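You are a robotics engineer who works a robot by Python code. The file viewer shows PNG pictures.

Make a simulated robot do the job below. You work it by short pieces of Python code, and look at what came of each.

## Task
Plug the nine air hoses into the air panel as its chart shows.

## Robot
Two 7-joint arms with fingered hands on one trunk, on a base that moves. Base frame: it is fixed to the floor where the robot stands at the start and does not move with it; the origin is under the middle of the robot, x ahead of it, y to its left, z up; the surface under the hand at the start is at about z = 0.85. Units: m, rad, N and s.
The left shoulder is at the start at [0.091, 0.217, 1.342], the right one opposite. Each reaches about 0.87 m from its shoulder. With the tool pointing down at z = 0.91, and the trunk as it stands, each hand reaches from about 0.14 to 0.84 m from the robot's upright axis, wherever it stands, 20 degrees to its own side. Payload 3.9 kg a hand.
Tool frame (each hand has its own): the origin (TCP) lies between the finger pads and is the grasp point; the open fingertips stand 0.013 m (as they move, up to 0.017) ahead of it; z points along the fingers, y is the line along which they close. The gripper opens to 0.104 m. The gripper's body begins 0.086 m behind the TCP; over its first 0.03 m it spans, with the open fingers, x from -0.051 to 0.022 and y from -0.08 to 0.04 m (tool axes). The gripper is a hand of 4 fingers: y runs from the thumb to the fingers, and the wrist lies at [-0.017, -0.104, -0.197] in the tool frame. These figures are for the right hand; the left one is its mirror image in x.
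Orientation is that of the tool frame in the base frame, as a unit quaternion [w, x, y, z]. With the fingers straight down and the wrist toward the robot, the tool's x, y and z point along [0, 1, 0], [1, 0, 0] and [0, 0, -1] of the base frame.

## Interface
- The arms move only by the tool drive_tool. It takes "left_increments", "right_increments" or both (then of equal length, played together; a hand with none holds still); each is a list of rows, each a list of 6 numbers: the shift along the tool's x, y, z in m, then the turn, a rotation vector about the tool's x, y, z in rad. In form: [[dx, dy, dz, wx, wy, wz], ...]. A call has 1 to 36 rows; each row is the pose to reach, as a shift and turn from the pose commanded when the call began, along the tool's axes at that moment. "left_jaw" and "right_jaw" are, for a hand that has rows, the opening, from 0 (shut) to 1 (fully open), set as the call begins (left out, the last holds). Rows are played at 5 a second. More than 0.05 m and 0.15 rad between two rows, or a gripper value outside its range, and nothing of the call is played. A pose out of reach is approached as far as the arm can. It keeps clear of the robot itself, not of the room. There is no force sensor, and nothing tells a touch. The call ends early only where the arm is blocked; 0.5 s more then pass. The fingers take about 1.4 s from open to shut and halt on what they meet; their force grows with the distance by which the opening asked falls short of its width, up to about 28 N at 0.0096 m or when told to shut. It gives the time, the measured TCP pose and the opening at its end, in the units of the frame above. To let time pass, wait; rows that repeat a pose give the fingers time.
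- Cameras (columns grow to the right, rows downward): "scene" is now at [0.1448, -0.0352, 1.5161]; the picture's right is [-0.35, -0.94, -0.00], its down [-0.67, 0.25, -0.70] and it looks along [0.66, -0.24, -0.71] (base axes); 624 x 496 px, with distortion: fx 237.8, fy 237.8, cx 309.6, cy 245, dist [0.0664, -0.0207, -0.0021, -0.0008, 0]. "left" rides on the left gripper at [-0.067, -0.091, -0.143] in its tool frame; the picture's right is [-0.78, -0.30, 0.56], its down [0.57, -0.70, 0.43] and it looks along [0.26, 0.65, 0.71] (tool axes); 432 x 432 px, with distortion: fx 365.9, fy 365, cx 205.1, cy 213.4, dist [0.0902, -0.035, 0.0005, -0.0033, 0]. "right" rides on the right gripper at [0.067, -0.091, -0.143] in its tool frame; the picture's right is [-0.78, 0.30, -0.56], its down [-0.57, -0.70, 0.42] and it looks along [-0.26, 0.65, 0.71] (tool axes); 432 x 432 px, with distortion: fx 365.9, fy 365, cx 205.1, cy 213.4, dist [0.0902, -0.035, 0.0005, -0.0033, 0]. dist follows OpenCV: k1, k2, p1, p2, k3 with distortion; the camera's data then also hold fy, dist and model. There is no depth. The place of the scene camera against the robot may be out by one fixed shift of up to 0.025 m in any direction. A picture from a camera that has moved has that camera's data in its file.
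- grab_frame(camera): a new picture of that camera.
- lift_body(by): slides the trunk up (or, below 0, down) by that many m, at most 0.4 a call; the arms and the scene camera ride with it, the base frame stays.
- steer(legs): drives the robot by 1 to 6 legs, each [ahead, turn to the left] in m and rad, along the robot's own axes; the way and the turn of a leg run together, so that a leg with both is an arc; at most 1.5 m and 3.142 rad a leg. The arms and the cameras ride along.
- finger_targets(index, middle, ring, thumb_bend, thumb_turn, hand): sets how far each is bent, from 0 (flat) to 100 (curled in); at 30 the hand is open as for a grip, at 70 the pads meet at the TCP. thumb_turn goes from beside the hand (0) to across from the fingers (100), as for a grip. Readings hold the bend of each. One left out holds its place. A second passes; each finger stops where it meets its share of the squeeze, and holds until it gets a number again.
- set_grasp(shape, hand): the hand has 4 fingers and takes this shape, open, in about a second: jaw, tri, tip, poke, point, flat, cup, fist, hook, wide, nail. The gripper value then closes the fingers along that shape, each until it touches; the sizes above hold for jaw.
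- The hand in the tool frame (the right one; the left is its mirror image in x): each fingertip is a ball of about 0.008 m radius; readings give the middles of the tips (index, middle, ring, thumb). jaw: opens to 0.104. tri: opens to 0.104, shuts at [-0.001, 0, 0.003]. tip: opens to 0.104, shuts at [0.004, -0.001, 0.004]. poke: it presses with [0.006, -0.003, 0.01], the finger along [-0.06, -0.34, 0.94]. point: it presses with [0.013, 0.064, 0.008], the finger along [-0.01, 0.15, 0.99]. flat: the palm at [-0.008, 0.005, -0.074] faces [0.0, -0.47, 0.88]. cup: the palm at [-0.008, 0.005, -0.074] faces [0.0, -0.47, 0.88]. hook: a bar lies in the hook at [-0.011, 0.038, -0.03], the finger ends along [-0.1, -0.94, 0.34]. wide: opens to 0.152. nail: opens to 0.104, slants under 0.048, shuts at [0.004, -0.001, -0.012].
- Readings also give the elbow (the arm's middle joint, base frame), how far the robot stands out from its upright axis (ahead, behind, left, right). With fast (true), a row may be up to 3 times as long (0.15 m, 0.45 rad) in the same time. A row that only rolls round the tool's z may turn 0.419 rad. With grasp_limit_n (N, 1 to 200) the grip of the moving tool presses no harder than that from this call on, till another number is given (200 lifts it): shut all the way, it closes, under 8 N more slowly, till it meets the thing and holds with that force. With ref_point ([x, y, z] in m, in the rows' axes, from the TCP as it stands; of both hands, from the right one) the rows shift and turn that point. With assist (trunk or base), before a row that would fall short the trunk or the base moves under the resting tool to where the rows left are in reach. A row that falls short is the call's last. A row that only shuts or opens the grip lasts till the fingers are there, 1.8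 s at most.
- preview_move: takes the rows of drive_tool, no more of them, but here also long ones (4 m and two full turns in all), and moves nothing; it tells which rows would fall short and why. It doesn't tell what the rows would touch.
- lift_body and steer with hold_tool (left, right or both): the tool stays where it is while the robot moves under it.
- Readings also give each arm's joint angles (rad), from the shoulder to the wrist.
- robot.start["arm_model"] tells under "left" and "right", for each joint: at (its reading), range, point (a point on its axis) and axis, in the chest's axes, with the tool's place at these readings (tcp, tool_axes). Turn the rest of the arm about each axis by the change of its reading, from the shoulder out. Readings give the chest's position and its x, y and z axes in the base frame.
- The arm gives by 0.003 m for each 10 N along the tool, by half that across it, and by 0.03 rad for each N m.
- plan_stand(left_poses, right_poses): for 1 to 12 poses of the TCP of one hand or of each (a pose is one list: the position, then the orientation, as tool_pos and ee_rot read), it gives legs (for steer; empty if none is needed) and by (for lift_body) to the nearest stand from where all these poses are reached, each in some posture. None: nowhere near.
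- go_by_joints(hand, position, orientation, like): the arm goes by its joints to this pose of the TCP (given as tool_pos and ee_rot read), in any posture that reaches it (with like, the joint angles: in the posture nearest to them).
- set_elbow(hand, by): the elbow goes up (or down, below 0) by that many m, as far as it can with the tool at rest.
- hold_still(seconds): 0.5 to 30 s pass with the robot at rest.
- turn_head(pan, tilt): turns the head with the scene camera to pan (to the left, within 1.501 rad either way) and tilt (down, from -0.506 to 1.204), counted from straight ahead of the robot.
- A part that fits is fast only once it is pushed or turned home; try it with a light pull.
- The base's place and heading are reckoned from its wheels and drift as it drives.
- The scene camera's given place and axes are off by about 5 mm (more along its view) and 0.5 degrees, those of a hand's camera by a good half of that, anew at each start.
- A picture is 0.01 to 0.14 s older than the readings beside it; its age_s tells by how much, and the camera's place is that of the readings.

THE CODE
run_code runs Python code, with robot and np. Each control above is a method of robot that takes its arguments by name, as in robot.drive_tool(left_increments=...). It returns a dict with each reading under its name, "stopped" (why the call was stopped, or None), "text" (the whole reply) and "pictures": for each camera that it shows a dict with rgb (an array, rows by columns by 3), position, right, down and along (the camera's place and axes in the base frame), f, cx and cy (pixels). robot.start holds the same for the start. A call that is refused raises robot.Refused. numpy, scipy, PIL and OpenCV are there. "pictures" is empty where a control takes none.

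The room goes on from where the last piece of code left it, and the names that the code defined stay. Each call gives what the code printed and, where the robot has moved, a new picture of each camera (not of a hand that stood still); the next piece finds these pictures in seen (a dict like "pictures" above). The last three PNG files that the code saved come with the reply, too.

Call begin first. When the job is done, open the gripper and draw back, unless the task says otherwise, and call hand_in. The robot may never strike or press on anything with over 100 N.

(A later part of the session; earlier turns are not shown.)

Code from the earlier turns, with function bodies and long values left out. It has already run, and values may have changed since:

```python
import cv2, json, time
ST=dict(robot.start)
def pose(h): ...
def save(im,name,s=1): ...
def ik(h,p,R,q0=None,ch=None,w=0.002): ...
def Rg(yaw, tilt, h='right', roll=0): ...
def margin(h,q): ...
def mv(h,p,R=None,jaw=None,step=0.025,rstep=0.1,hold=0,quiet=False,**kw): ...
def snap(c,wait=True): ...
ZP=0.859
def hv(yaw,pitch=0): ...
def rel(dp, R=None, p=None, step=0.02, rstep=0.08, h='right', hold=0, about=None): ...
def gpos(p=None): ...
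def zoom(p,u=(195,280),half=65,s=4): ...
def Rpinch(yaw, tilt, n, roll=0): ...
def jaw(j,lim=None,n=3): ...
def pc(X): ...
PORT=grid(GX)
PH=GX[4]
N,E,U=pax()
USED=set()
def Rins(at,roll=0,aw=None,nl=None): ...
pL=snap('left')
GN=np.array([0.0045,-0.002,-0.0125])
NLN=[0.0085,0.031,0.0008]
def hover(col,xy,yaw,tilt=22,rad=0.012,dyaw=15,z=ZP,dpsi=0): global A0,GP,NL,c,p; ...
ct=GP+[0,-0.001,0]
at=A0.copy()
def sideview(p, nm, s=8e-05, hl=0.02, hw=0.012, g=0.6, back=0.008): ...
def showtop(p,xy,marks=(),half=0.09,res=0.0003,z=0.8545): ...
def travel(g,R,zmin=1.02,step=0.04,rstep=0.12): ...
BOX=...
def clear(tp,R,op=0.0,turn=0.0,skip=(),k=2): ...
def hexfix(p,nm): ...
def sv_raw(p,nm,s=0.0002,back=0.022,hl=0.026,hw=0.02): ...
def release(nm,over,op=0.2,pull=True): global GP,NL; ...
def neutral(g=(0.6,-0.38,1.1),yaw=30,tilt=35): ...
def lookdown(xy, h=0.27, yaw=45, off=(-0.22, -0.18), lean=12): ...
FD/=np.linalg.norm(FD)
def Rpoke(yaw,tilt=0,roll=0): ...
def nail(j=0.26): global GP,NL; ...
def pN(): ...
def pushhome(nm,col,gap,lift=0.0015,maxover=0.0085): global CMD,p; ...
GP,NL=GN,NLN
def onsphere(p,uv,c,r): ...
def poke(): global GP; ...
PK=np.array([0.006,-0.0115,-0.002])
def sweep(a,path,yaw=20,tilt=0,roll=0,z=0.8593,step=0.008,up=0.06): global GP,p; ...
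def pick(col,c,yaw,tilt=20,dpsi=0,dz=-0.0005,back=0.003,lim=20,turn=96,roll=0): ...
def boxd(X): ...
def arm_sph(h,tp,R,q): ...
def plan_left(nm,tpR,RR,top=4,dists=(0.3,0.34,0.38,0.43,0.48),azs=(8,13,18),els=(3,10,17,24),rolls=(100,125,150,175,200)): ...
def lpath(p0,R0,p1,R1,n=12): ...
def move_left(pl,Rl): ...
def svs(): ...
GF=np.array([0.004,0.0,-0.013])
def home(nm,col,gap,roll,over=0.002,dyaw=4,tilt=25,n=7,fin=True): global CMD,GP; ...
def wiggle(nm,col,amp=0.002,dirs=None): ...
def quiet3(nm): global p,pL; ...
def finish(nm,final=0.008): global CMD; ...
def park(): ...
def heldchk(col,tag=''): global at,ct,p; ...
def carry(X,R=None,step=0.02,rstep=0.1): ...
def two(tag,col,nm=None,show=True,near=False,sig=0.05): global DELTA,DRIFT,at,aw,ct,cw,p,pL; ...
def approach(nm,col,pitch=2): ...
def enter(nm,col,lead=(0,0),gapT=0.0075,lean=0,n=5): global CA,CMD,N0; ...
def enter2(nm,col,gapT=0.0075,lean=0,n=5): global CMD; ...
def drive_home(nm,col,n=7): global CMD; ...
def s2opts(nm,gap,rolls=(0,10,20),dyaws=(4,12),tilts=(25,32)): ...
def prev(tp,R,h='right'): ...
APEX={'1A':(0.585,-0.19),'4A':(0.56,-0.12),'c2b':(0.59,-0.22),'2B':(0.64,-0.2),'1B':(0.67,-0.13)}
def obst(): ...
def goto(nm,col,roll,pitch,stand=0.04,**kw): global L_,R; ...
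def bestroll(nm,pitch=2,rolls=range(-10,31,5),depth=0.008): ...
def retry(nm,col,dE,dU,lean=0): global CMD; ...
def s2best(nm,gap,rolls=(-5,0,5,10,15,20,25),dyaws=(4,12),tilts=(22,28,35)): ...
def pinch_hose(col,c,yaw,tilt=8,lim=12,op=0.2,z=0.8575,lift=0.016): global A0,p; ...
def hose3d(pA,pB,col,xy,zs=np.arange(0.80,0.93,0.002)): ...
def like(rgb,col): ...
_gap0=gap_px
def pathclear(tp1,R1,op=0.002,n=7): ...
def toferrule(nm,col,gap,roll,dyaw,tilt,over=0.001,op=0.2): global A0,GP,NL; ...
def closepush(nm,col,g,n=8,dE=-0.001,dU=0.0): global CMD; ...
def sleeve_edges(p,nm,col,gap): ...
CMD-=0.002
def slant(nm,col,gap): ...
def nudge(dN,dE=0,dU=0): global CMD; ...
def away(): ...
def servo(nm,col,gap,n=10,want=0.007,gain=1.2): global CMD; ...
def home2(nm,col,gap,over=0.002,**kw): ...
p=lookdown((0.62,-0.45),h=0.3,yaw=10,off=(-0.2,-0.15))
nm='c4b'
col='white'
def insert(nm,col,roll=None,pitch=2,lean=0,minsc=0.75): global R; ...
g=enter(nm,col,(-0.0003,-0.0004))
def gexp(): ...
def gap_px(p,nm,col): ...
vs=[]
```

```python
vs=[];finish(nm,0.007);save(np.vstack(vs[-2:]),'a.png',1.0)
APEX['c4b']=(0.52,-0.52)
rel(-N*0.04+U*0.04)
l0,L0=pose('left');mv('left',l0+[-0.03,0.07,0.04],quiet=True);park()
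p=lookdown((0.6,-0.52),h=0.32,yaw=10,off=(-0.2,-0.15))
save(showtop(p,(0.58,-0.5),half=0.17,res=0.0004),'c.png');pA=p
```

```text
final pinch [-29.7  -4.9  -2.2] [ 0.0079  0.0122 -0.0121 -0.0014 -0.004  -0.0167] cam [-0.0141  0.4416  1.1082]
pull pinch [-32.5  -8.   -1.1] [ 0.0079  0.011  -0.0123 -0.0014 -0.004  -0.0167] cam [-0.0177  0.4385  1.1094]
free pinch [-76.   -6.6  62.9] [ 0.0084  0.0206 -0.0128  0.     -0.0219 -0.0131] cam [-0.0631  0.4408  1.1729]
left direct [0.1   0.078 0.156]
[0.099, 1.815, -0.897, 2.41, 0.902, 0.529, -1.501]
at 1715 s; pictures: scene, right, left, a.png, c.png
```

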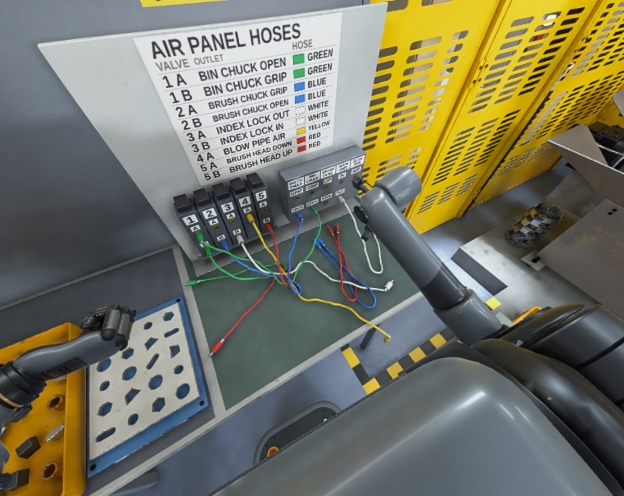

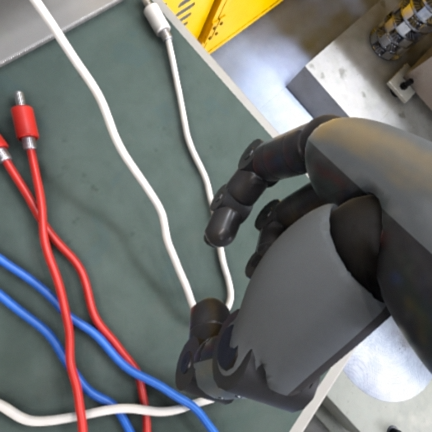

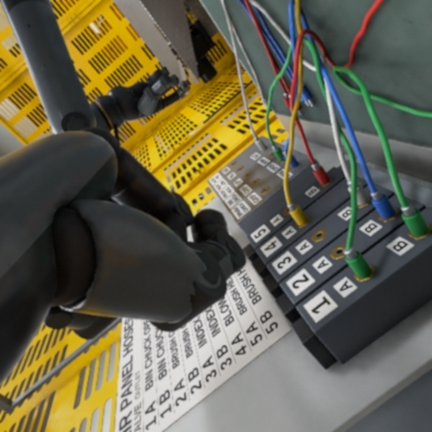

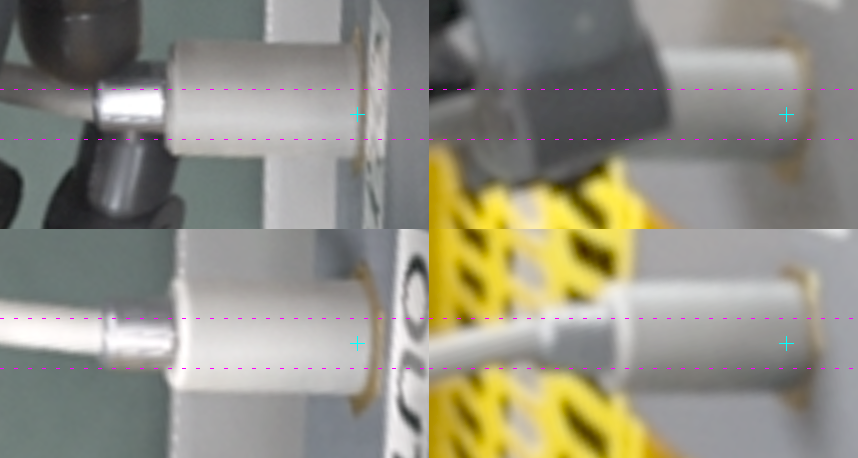

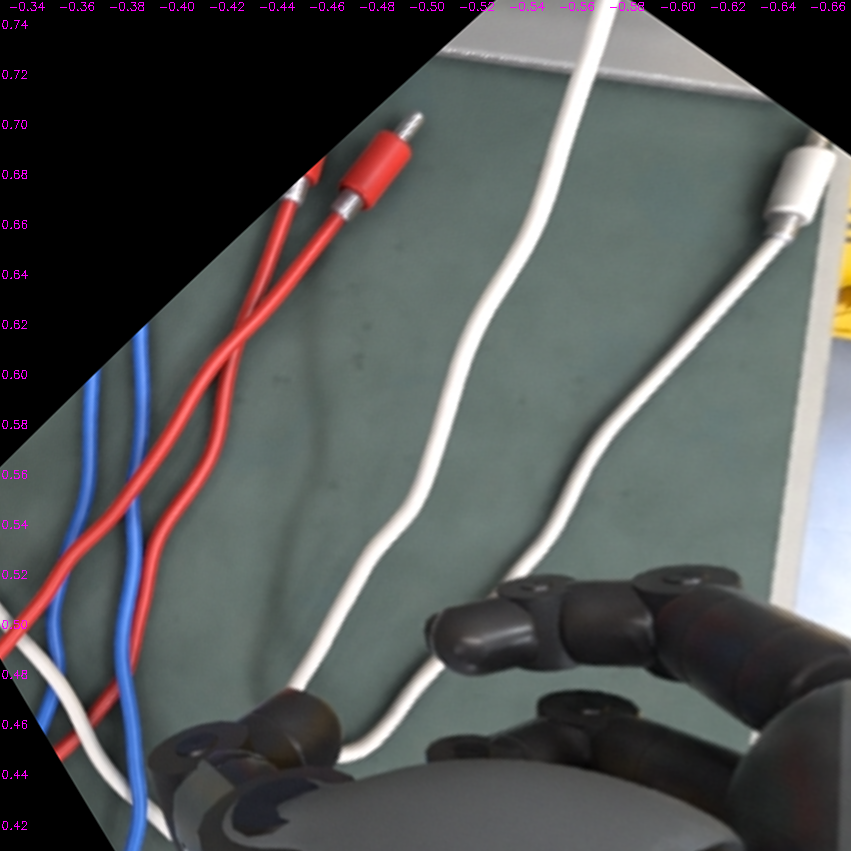

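```python
neutral((0.52,-0.48,1.05),20,20)
poke()
im=sweep((0.468,-0.467),[(0.43,-0.52),(0.405,-0.55)],yaw=25,up=0.07)
save(im,'a.png');nail()
p=lookdown((0.58,-0.52),h=0.33,yaw=20,off=(-0.2,-0.15))
save(showtop(p,(0.56,-0.5),half=0.17,res=0.0004),'c.png');pA=p
```

```text
ik [-0.22  0.5   0.11  2.18  0.09 -1.39  1.24] 0.0
[-0.209, 0.483, 0.122, 2.175, 0.087, -1.391, 1.216] [0.0995, -0.3162, 1.0885]
down [ 0.4683 -0.467   0.8586] [0.0067 0.0005 0.0031] [0.0067 0.0005 0.0031]
end [ 0.4133 -0.5486  0.8622] [0.0077 0.001  0.0033]
at 1737 s; pictures: scene, right, a.png, c.png
```

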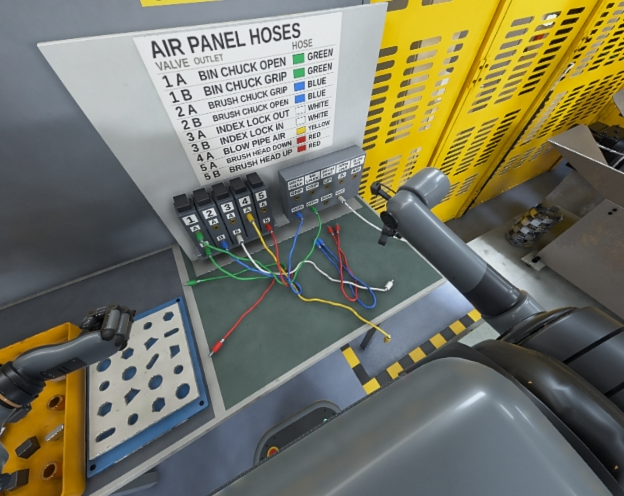

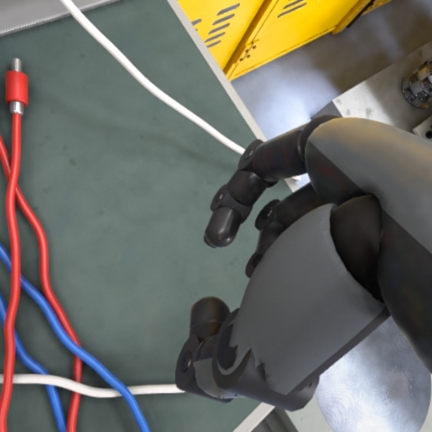

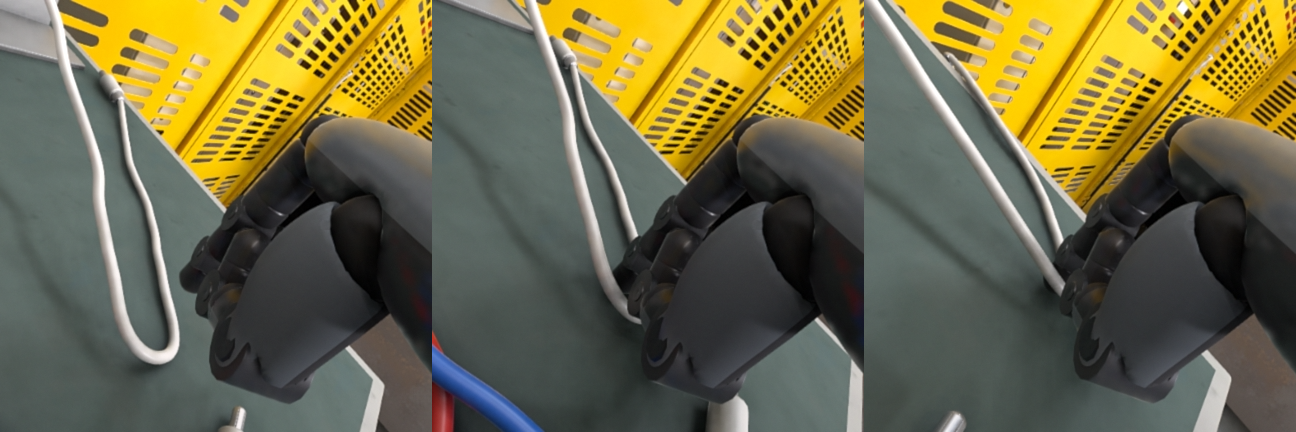

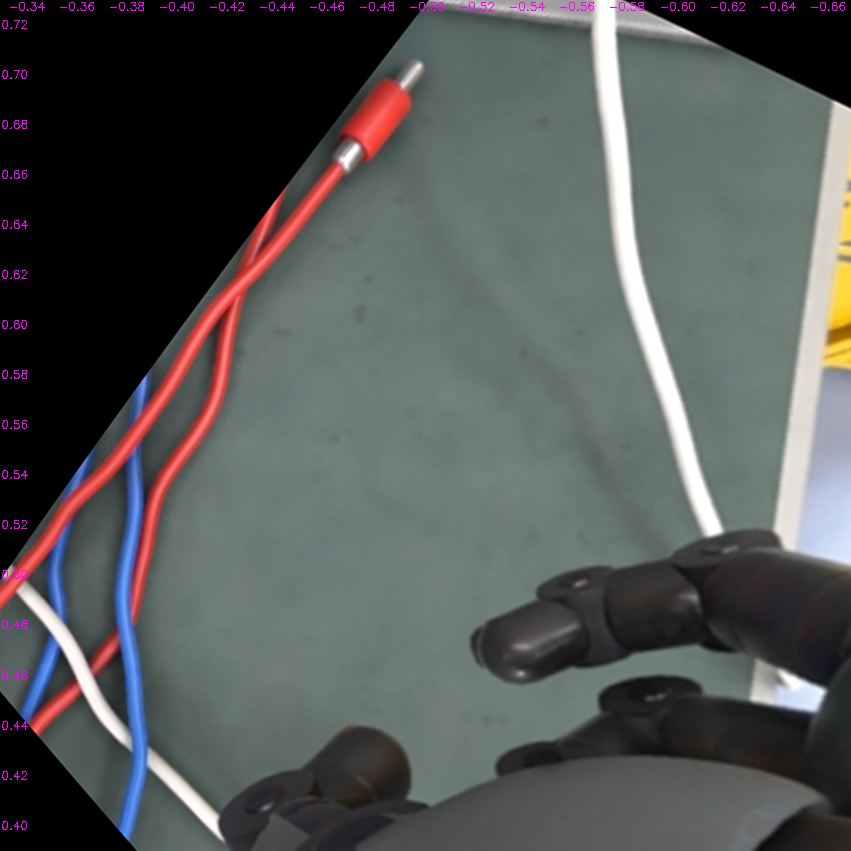

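```python
def viewport(nm,yaw=-5,out=0.075,up=0.06,side=0.03):
    R=Rpinch(yaw,26,NL,10)[0];g=PORT[nm]-N*out+U*up+E*side
    if clear(g-R@GP,R,0.004)[0][0]<10: print('too near');return
    travel(g,R,zmin=g[2]);return snap('right')
p=viewport('c4b');i1=sideview(p,'c4b',0.00014,hl=0.03,hw=0.016,g=0.8,back=0.02);save(i1,'a.png',1.3)
rel([-0.12,0.1,0.08],Rg(30,25),about=GP,step=0.03);Sc=snap('scene');save(Sc['rgb'][170:350,300:500],'b.png',4)
```

```text
at 1744 s; pictures: scene, right, a.png, b.png
```

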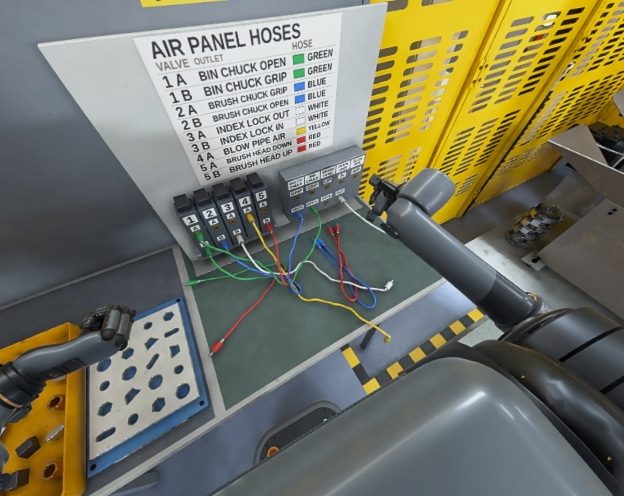

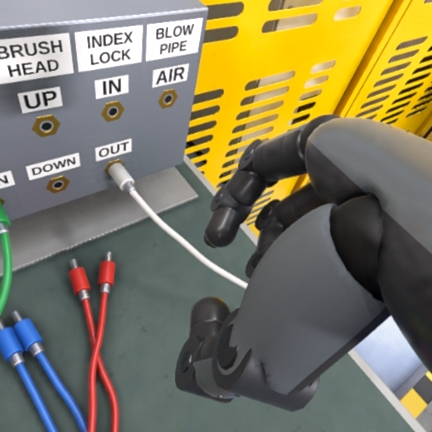

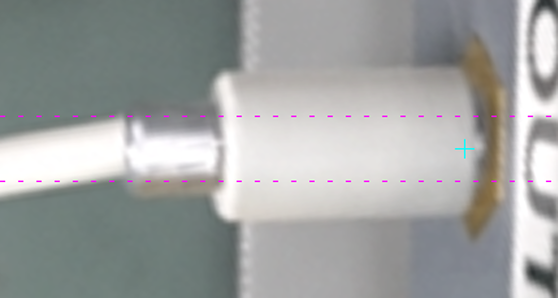

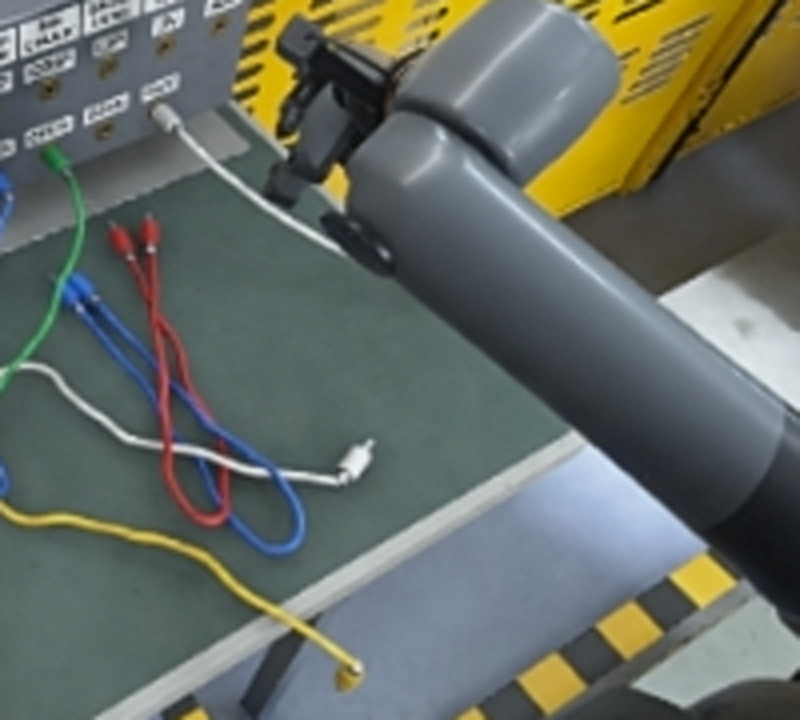

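```python
def rv(nm): return sideview(p,nm,0.0001,hl=0.024,hw=0.013,g=0.8,back=0.018)
def repush(nm_,roll=10,dyaw=4,tilt=28,gap=0.002,dE=-0.002,dU=0.0):
    global GP,NL,p,CMD,nm
    nm=nm_;USED.discard(nm);GP,NL=GF.copy(),[0.0085,0.025,0.0008]
    R,_=Rpinch(np.degrees(PH)+dyaw,tilt,NL,roll);g=PORT[nm]-N*(gap+0.033)+E*dE+U*dU;up=R@np.array([0,0,-1.])
    print(clear(g-R@GP,R,0.002,k=3));travel(g+up*0.05,R,zmin=(g+up*0.05)[2]);jaw(0.2,200,n=1)
    p=snap('right');rel(g-gpos(p),None,p,step=0.008);p=snap('right');o=[rv(nm)]
    jaw(0,200);p=snap('right');CMD=pN();print('grip',np.round((pc(gpos(p))-pc(PORT[nm]))*1e3,1))
    for d in(0*E,0*E,-E*0.0015,U*0.0015,E*0.003-U*0.003,-E*0.0015+U*0.0015):
        st=np.clip(0.0075-(CMD-pN()),0,0.004);rel(N*st+d,None,p,step=0.002);CMD+=st;p=snap('right')
        print('  over %.1f'%((CMD-pN())*1e3),np.round((pc(gpos(p))-pc(PORT[nm]))*1e3,1))
    o.append(rv(nm));return o
o=repush('c4b');save(np.vstack(o),'a.png',1.3)
```

```text
[(21.6, 'cam', 'outlets'), (21.8, 'thIP', 'outlets'), (25.3, 'thumb', 'outlets')]
grip [-36.9  -1.4  -0.6]
  over 2.9 [-35.7  -1.3   0. ]
  over 4.8 [-33.6   0.1  -0.4]
  over 7.6 [-33.7  -0.2  -1.1]
  over 7.6 [-33.7  -0.6  -0.8]
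  over 7.9 [-34.    0.6  -0.8]
  over 8.6 [-34.7  -0.1  -1.3]
at 1761 s; pictures: scene, right, a.png
```

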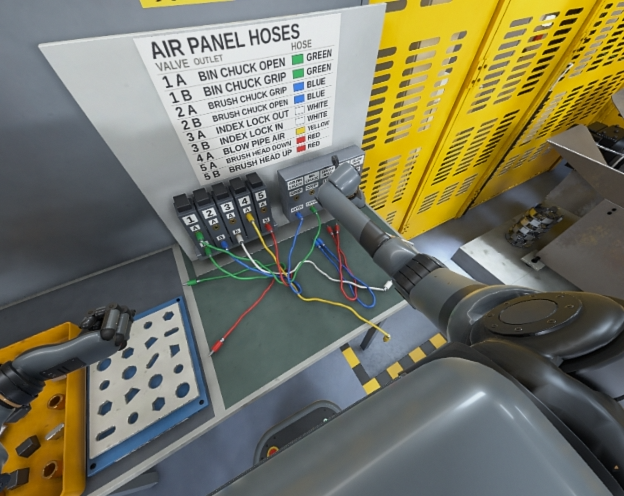

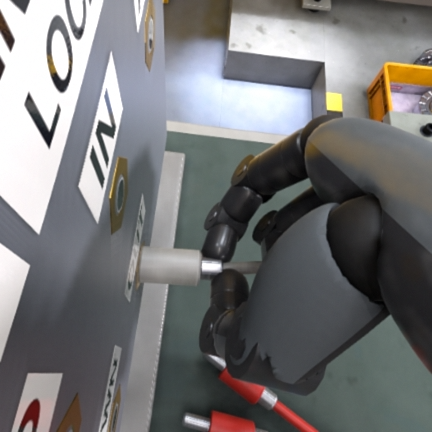

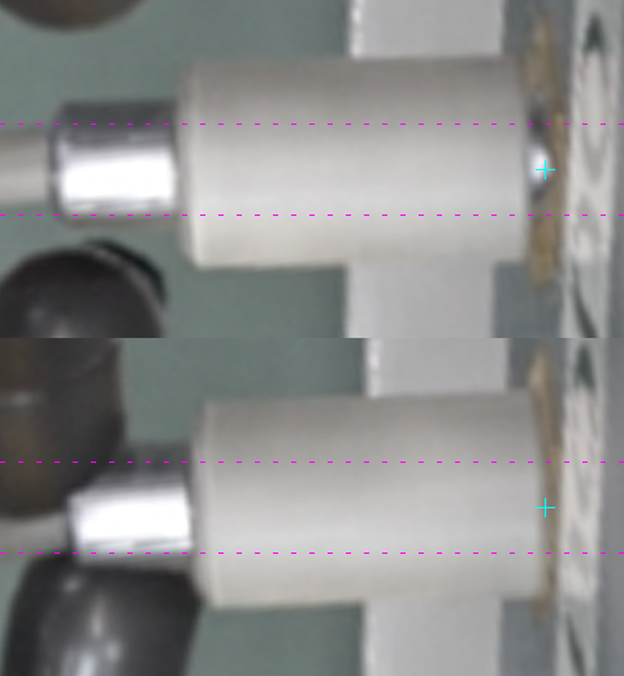

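```python
import inspect
p=snap('right');o=[rv(nm)];print(nm,'over %.1f'%((CMD-pN())*1e3),np.round((pc(gpos(p))-pc(PORT[nm]))*1e3,1))
st=-(CMD-pN()-0.002);rel(N*st-E*0.0035,None,p,step=0.002);CMD+=st;p=snap('right');o.append(rv(nm));print('over %.1f'%((CMD-pN())*1e3),np.round((pc(gpos(p))-pc(PORT[nm]))*1e3,1))
for k in range(2):
    st=np.clip(0.008-(CMD-pN()),0,0.004);rel(N*st,None,p,step=0.002);CMD+=st;p=snap('right');print('over %.1f'%((CMD-pN())*1e3),np.round((pc(gpos(p))-pc(PORT[nm]))*1e3,1))
o.append(rv(nm));save(np.vstack(o),'a.png')
```

```text
c4b over 8.7 [-34.8  -0.1  -1.3]
over 1.4 [-34.1  -2.1  -0.1]
over 4.7 [-33.5  -1.8  -0.4]
over 8.0 [-33.6  -1.4  -0.4]
at 1766 s; pictures: scene, a.png
```

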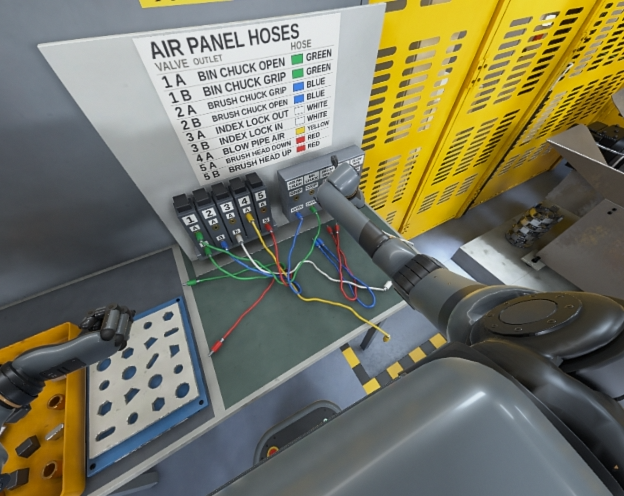

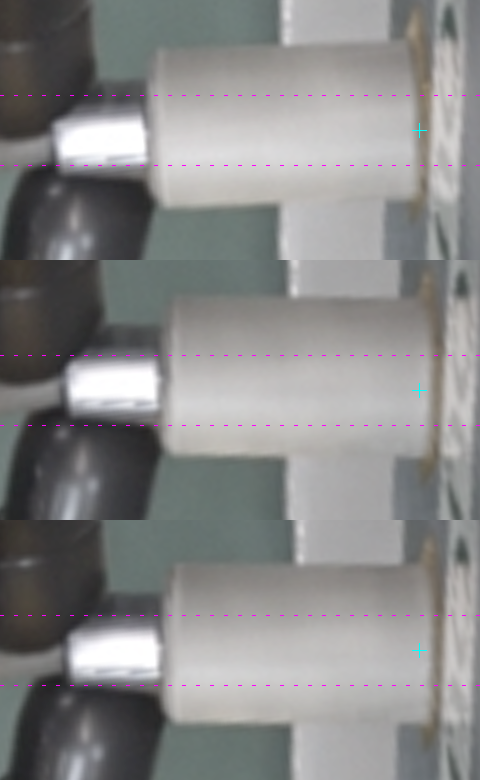

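```python
o=[rv(nm)]
rel(-N*(CMD-pN()),None,p,step=0.004);p=snap('right');print(np.round((pc(gpos(p))-pc(PORT[nm]))*1e3,1));o.append(rv(nm))
rel(-N*0.0035,None,p,step=0.002);p=snap('right');print('pull',np.round((pc(gpos(p))-pc(PORT[nm]))*1e3,1));o.append(rv(nm))
rel(N*0.003,None,p,step=0.003);p=snap('right');print(np.round((pc(gpos(p))-pc(PORT[nm]))*1e3,1));o.append(rv(nm))
save(np.vstack([np.hstack(o[:2]),np.hstack(o[2:])]),'a.png')
```

```text
[-33.8  -2.5   0.6]
pull [-35.   -2.7  -1. ]
[-34.8  -2.5  -0.9]
at 1770 s; pictures: scene, a.png
```

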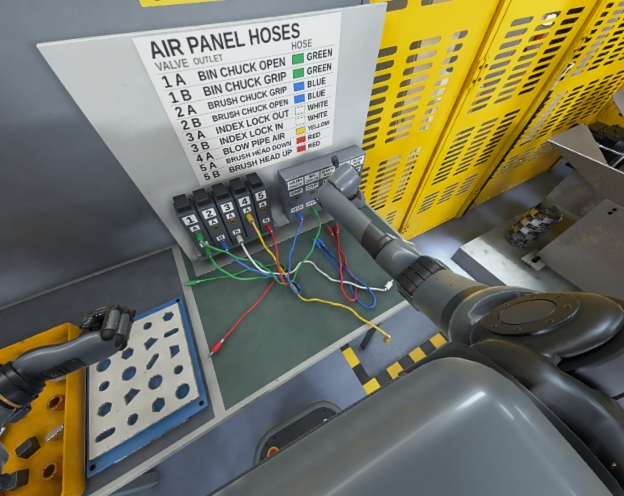

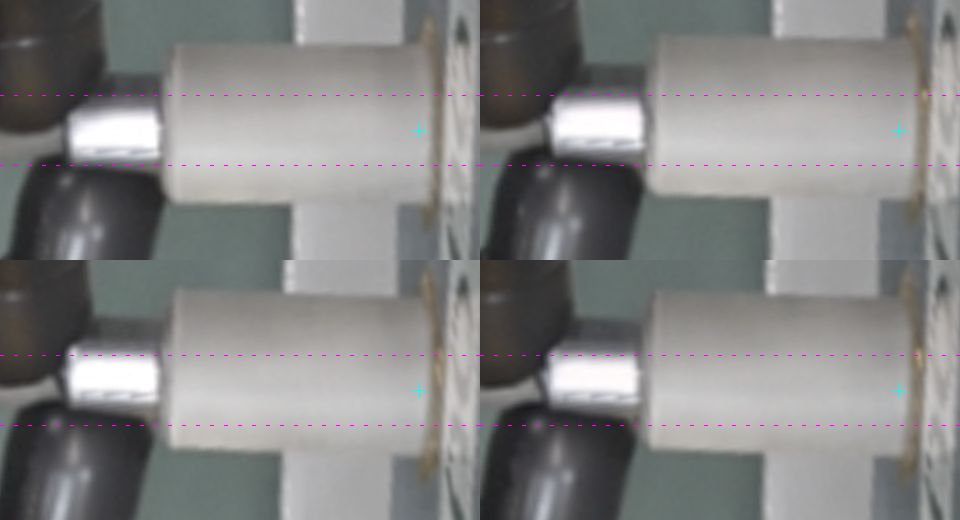

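```python
release(nm,0.0,pull=False);print(USED)
p=viewport('c4b');save(rv('c4b'),'a.png')
away()
```

```text
{'1B', '2B', 'c1b', '4A', '1A', 'c2b', '3B', '5B', 'c4b'}
ik [-0.1   0.51 -0.05  2.24  0.14 -1.28  1.37] 0.0
[-0.117, 0.653, -0.096, 2.25, 0.18, -1.241, 1.499] [0.1188, -0.3591, 1.1089]
at 1784 s; pictures: scene, right, a.png, b.png
```

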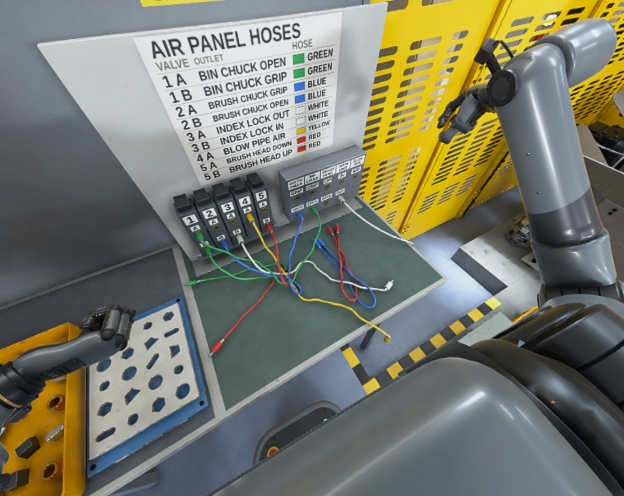

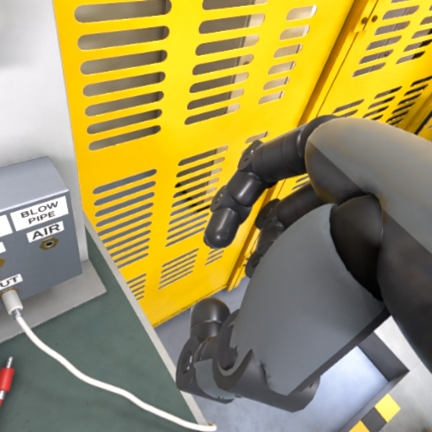

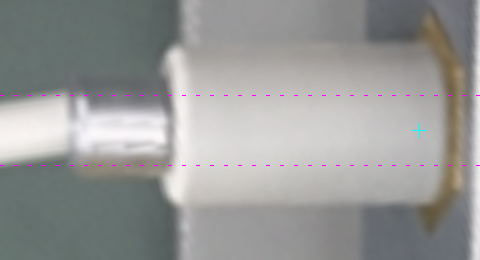

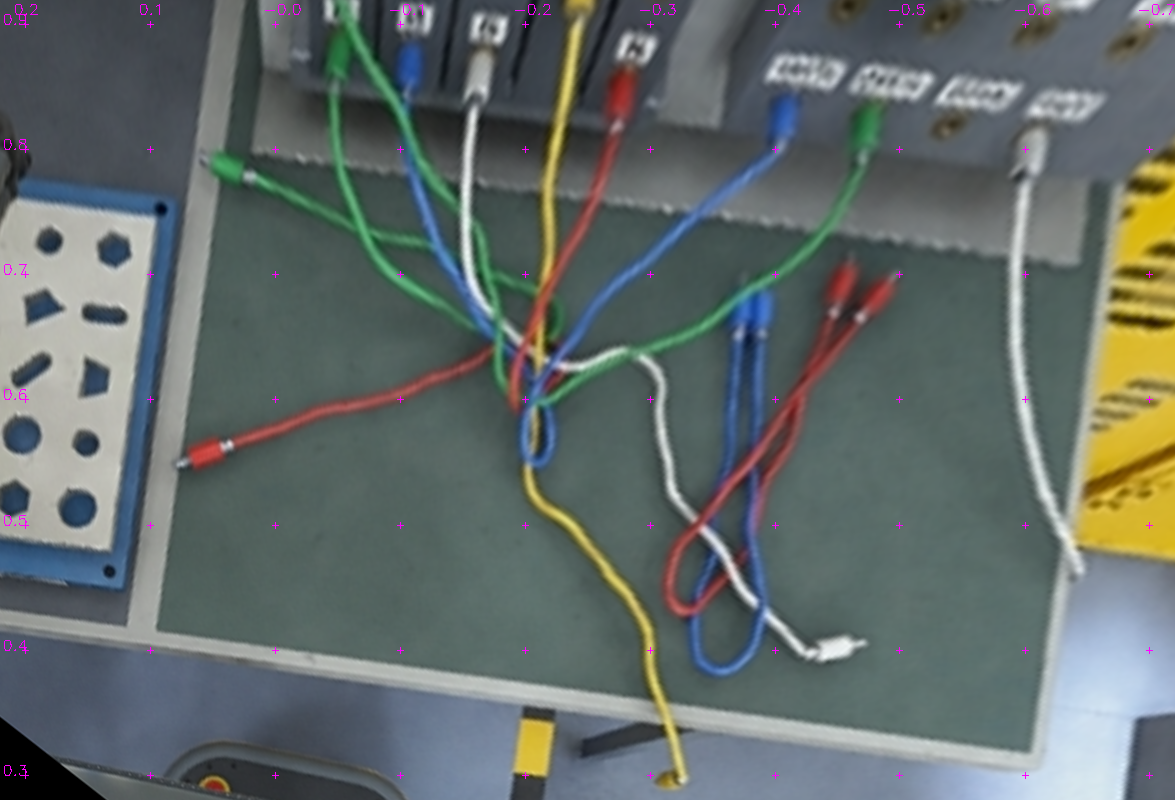

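```python
neutral((0.58,-0.4,1.08),30,25)
xy=(0.64,-0.46);p=lookdown(xy,0.25,20)
if p is not None: save(showtop(p,xy,half=0.12,res=0.0003),'a.png')
```

```text
ik [-0.1   0.61 -0.07  2.22  0.17 -1.38  1.35] 0.0
[-0.103, 0.602, -0.066, 2.224, 0.157, -1.381, 1.34] [0.123, -0.3495, 1.0978]
at 1788 s; pictures: scene, right, a.png
```

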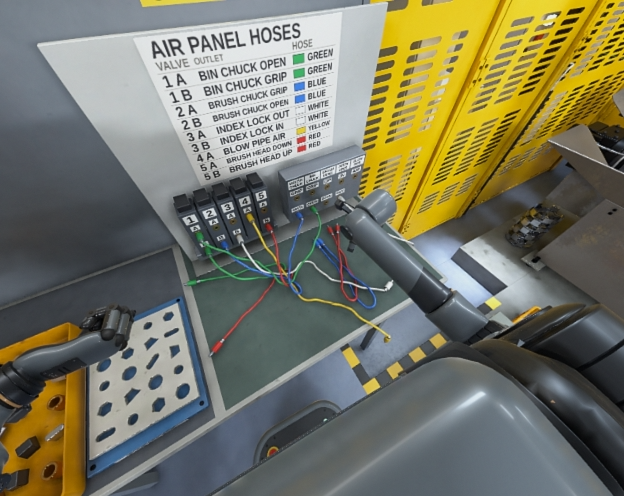

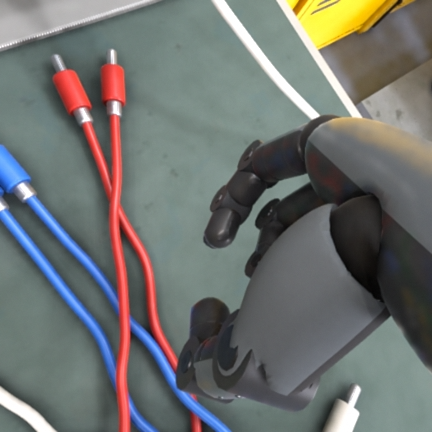

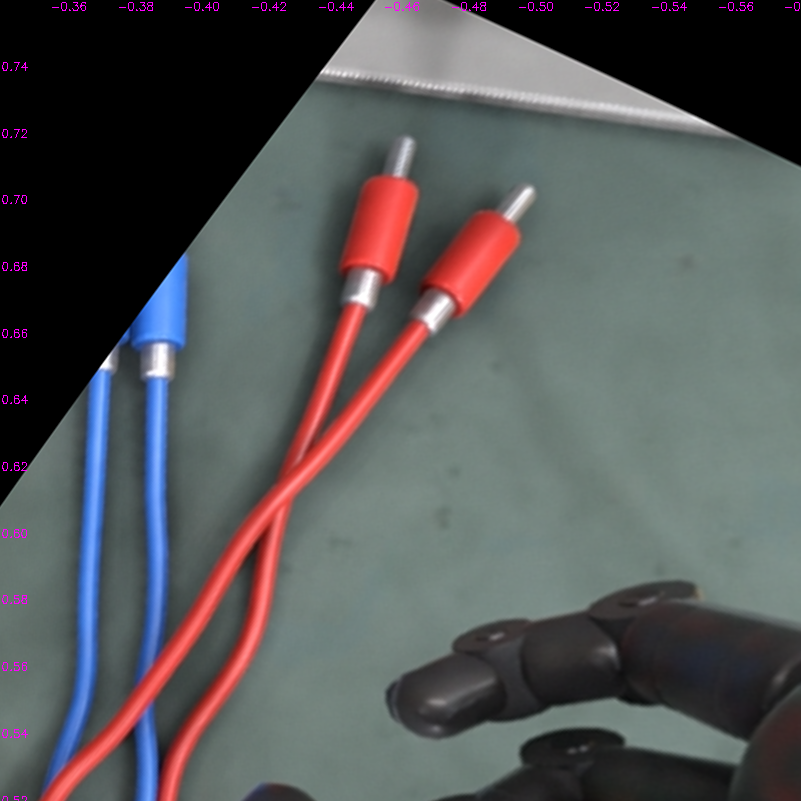

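```python
print(PK,FD,BOX)
for yaw in(-20,0,20,40):
  for tilt in (0,15,25):
    R=Rpoke(yaw,tilt);tp=np.array([0.665,-0.457,0.8593])-R@PK
    print(yaw,tilt,clear(tp,R,0.0,k=3),np.round(margin('right',ik('right',tp,R,q0=np.array(ST['right_joint angles']))[0]),2))
```

```text
[ 0.006  -0.0115 -0.002 ] [-0.0599 -0.3395  0.9387] {'valves': ([0, -0.024, 0.92], [0.056, 0.224, 1.1]), 'rail': ([-0.004, -0.042, 0.902], [0.056, 0.242, 0.923]), 'caps': ([0.012, -0.016, 1.1], [0.05, 0.216, 1.118]), 'outlets': ([0, 0.283, 0.922], [0.056, 0.58, 1.1]), 'plate': ([0.056, -0.068, 0.85], [0.07, 0.625, 1.43])}
-20 0 [(-16.0, 'cam', 'outlets'), (5.2, 'cam', 'c1b'), (20.9, 'flange', 'c1b')] 0.45
-20 15 [(10.5, 'cam', 'outlets'), (17.9, 'cam', 'c1b'), (39.8, 'thB', 'c2b')] 0.48
-20 25 [(26.8, 'cam', 'c1b'), (32.7, 'cam', 'outlets'), (51.9, 'thB', 'c2b')] 0.47
0 0 [(21.7, 'cam', 'c1b'), (26.4, 'cam', 'outlets'), (36.4, 'palm', 'c2b')] 0.58
0 15 [(40.3, 'cam', 'c1b'), (52.6, 'ixPIP', 'c4b'), (58.4, 'cam', 'outlets')] 0.59
0 25 [(57.3, 'cam', 'c1b'), (61.5, 'ixPIP', 'c4b'), (71.0, 'thB', 'c2b')] 0.58
20 0 [(34.5, 'ixPIP', 'c4b'), (44.4, 'ixMCP', 'c4b'), (50.0, 'palm', 'c2b')] 0.71
20 15 [(40.8, 'ixPIP', 'c4b'), (53.0, 'ixMCP', 'c4b'), (63.9, 'ixPIP', 'outlets')] 0.69
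20 25 [(47.7, 'ixPIP', 'c4b'), (62.0, 'ixMCP', 'c4b'), (66.8, 'ixDIP', 'c4b')] 0.64
40 0 [(35.6, 'ixPIP', 'c4b'), (39.8, 'ixPIP', 'outlets'), (44.4, 'ixMCP', 'c4b')] 0.84
40 15 [(34.1, 'ixPIP', 'c4b'), (44.1, 'ixMCP', 'c4b'), (49.7, 'ixPIP', 'outlets')] 0.76
40 25 [(37.2, 'ixPIP', 'c4b'), (48.8, 'ixMCP', 'c4b'), (56.3, 'ixPIP', 'outlets')] 0.68
at 1788 s; pictures: none, as the robot has not moved
```

```python
poke()
ims=sweep((0.664,-0.4555),[(0.655,-0.475),(0.632,-0.503),(0.618,-0.515)],yaw=15,tilt=8)
save(ims,'a.png')
nail()
xy=(0.64,-0.47);p=lookdown(xy,0.25,20)
if p is not None: save(showtop(p,xy,half=0.12,res=0.0003),'b.png')
```

```text
down [ 0.664  -0.456   0.8582] [ 0.0066 -0.0002  0.0029] [ 0.0066 -0.0002  0.0029]
end [ 0.6174 -0.5148  0.8588] [ 0.0066 -0.0002  0.0029]
at 1807 s; pictures: scene, right, a.png, b.png
```

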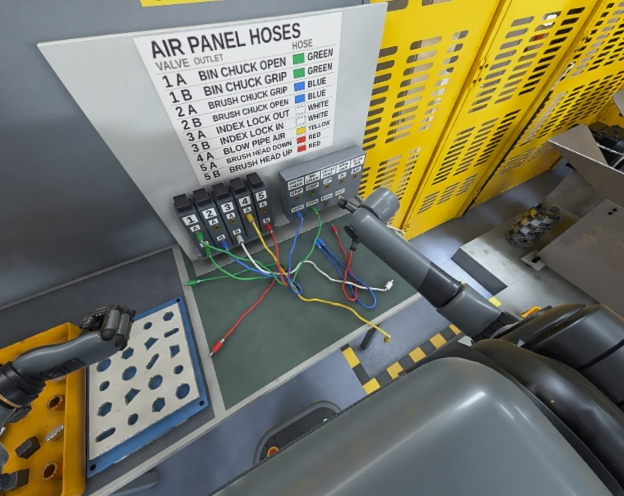

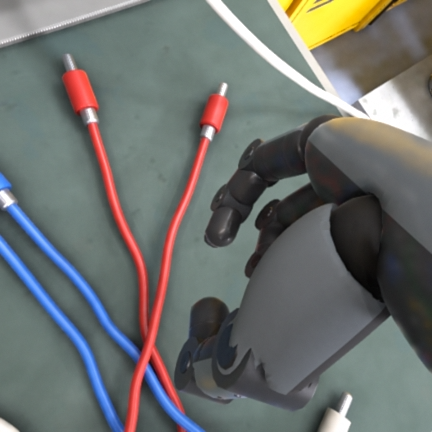

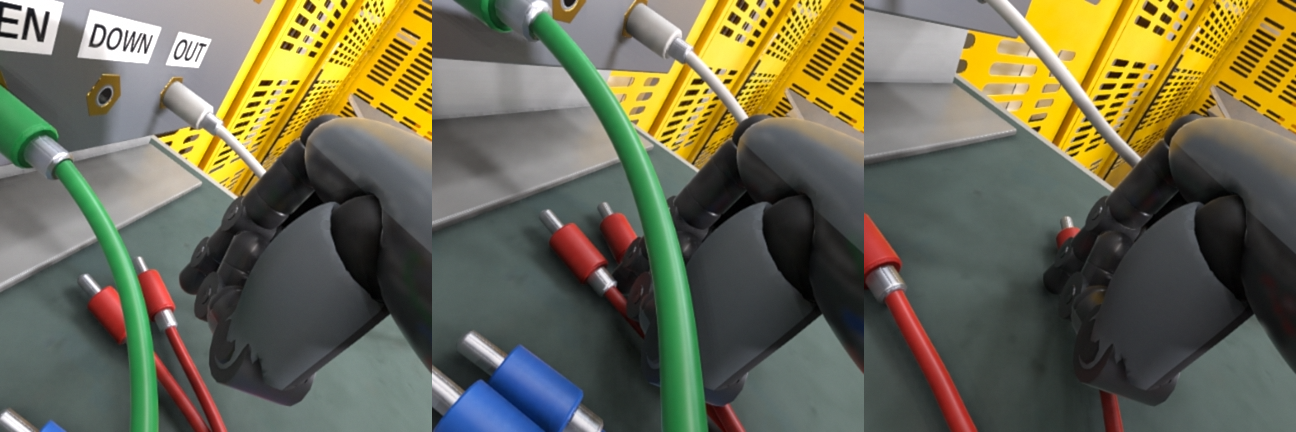

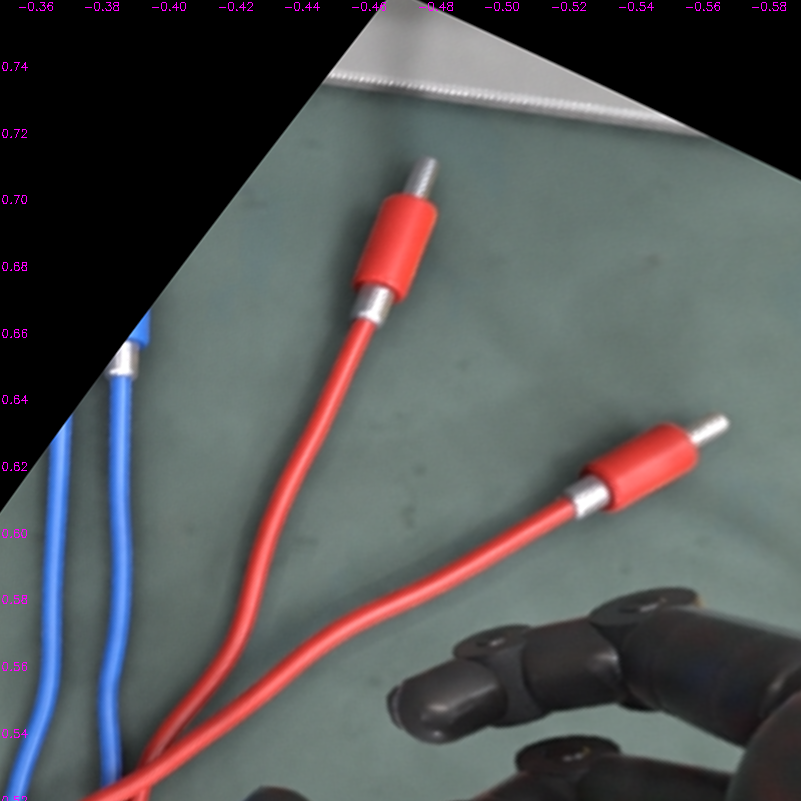

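```python
col='red'
for dpsi in(0,10,20):
  for tilt in(20,26):
    R,_=Rpinch(-19+dpsi,tilt,NLN);c=np.array([0.686,-0.468,ZP]);print(dpsi,tilt,clear(c-R@GN,R,0.003,k=3),round(margin('right',ik('right',c-R@GN,R,q0=np.array(ST['right_joint angles']))[0]),2))
c,yaw,sc_=hover(col,(0.686,-0.468),-19,22,0.009,10,dpsi=12)
save(zoom(p,(195,255),120,2),'a.png')
```

```text
0 20 [(-10.2, 'cam', 'outlets'), (16.4, 'thB', 'c2b'), (21.8, 'flange', 'c2b')] 0.5
0 26 [(7.3, 'cam', 'outlets'), (23.2, 'thB', 'c2b'), (31.9, 'flange', 'c2b')] 0.49
10 20 [(3.5, 'cam', 'outlets'), (23.7, 'thB', 'c2b'), (32.7, 'flange', 'c2b')] 0.54
10 26 [(21.4, 'cam', 'outlets'), (31.1, 'thB', 'c2b'), (41.2, 'palm', 'c2b')] 0.54
20 20 [(18.4, 'cam', 'outlets'), (31.1, 'thB', 'c2b'), (36.0, 'ixMCP', 'c4b')] 0.6
20 26 [(36.1, 'cam', 'outlets'), (39.0, 'thB', 'c2b'), (42.7, 'ixMCP', 'c4b')] 0.59
hover [ 0.6834 -0.4666  0.859 ] -21.9 0.97 [0.323, 0.38, -0.332, 1.283, -0.204, -1.475, 2.236]
at 1811 s; pictures: scene, right, a.png
```

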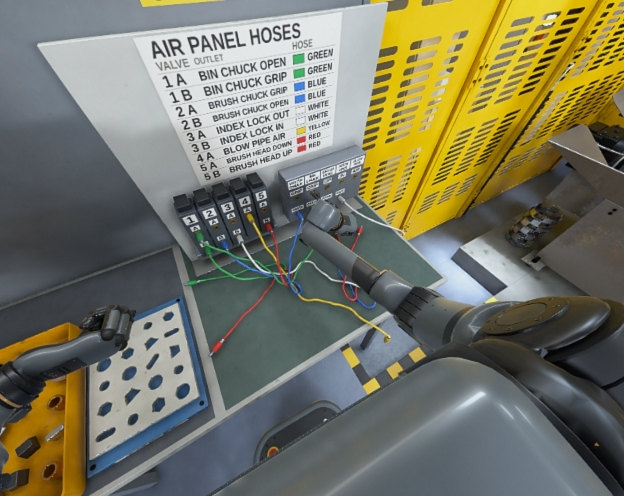

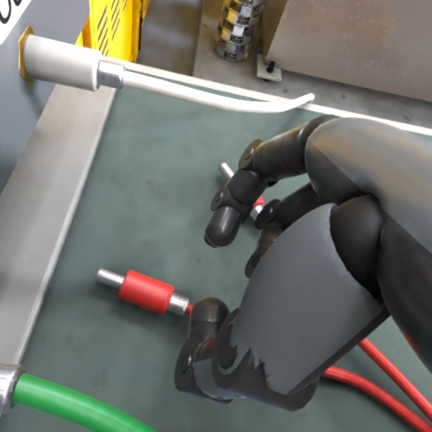

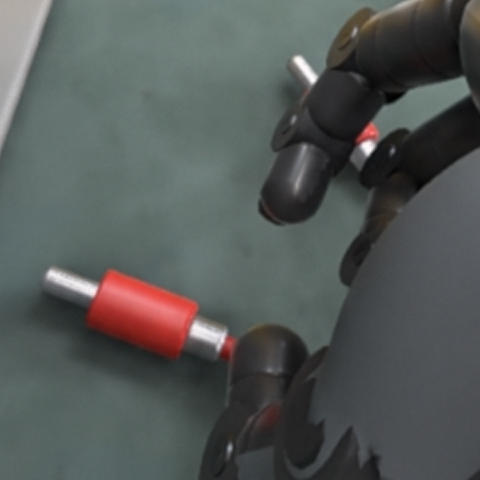

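```python
pick(col,c,yaw,24,12,back=0.005,lim=26,turn=97.5)
```

```text
clear [(16.9, 'cam', 'outlets'), (30.0, 'thB', 'c2b')] 0.53
down 0.82 [-0.0045  0.001   0.0005] [0.422, 0.33, -0.367, 0.997, -0.23, -1.304, 2.368]
held 0.79 [  9.9  -3.6 -11.3] [18.1  1.6] ahead 0.7 up -1.3 gap 24.5 0.0095
[ 0.008   0.0079 -0.0119  0.0114 -0.0163 -0.0138]
at 1820 s; pictures: scene, right, a.png
```

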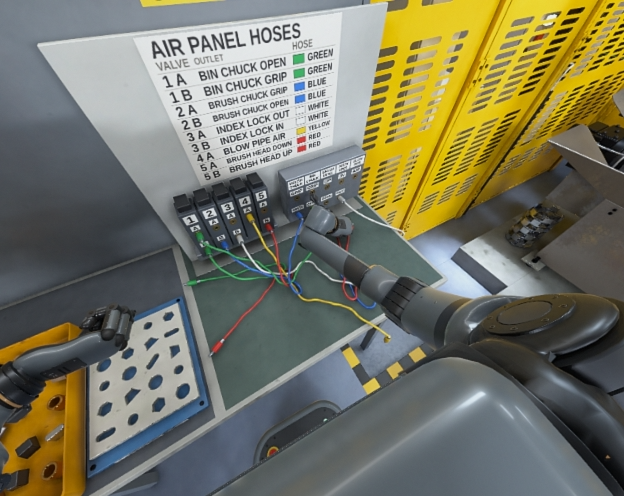

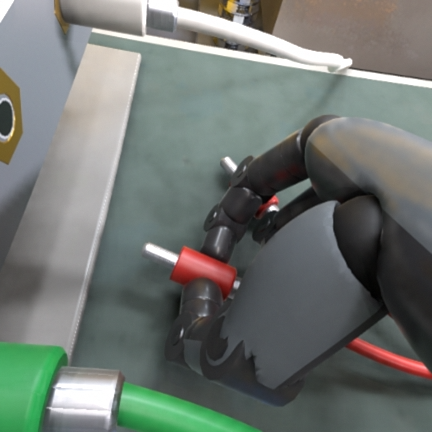

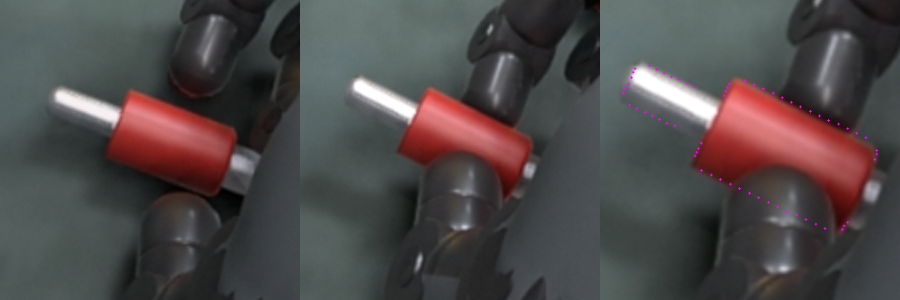

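```python
nm='c3b';vs=[];ims=[]
roll=bestroll(nm,2);print(roll)
R=Rins(at,roll,hv(np.degrees(PH),2));X=PORT[nm]-N*0.085+U*0.0
print(X,pathclear(X-R@ct,R))
carry(X,R,step=0.012);save(heldchk(col),'a.png');print(bestroll(nm,2))
```

```text
[((-2.6, 'cam', 'outlets'), -10), ((-2.2, 'cam', 'outlets'), -5), ((-1.6, 'cam', 'outlets'), 0), ((2.3, 'cam', 'outlets'), 5), ((1.9, 'ixPIP', 'c4b'), 10), ((-2.9, 'ixPIP', 'c4b'), 15), ((-7.1, 'ixPIP', 'c4b'), 20), ((-9.0, 'ixPIP', 'c4b'), 25), ((-9.0, 'ixPIP', 'c4b'), 30)]
5
[ 0.6598 -0.4592  0.9496] [(21.7, 'cam', 'outlets'), (28.4, 'cam', 'outlets'), (35.2, 'cam', 'outlets'), (41.6, 'thPP', 'c2b'), (44.1, 'thIP', 'c2b'), (43.8, 'ixDIP', 'c4b'), (45.8, 'ixDIP', 'c4b')]
held  1822.3 0.79 [16.8 -0.9] ahead 1.8 up -1.9 gap 23.8 [ 0.657 -0.457  0.949]
[((-11.5, 'cam', 'outlets'), -10), ((-11.1, 'cam', 'outlets'), -5), ((-9.3, 'cam', 'outlets'), 0), ((-2.2, 'cam', 'outlets'), 5), ((3.8, 'ixPIP', 'c4b'), 10), ((-1.1, 'ixPIP', 'c4b'), 15), ((-5.6, 'ixPIP', 'c4b'), 20), ((-8.6, 'ixPIP', 'c4b'), 25), ((-9.0, 'ixPIP', 'c4b'), 30)]
10
at 1822 s; pictures: scene, right, a.png
```

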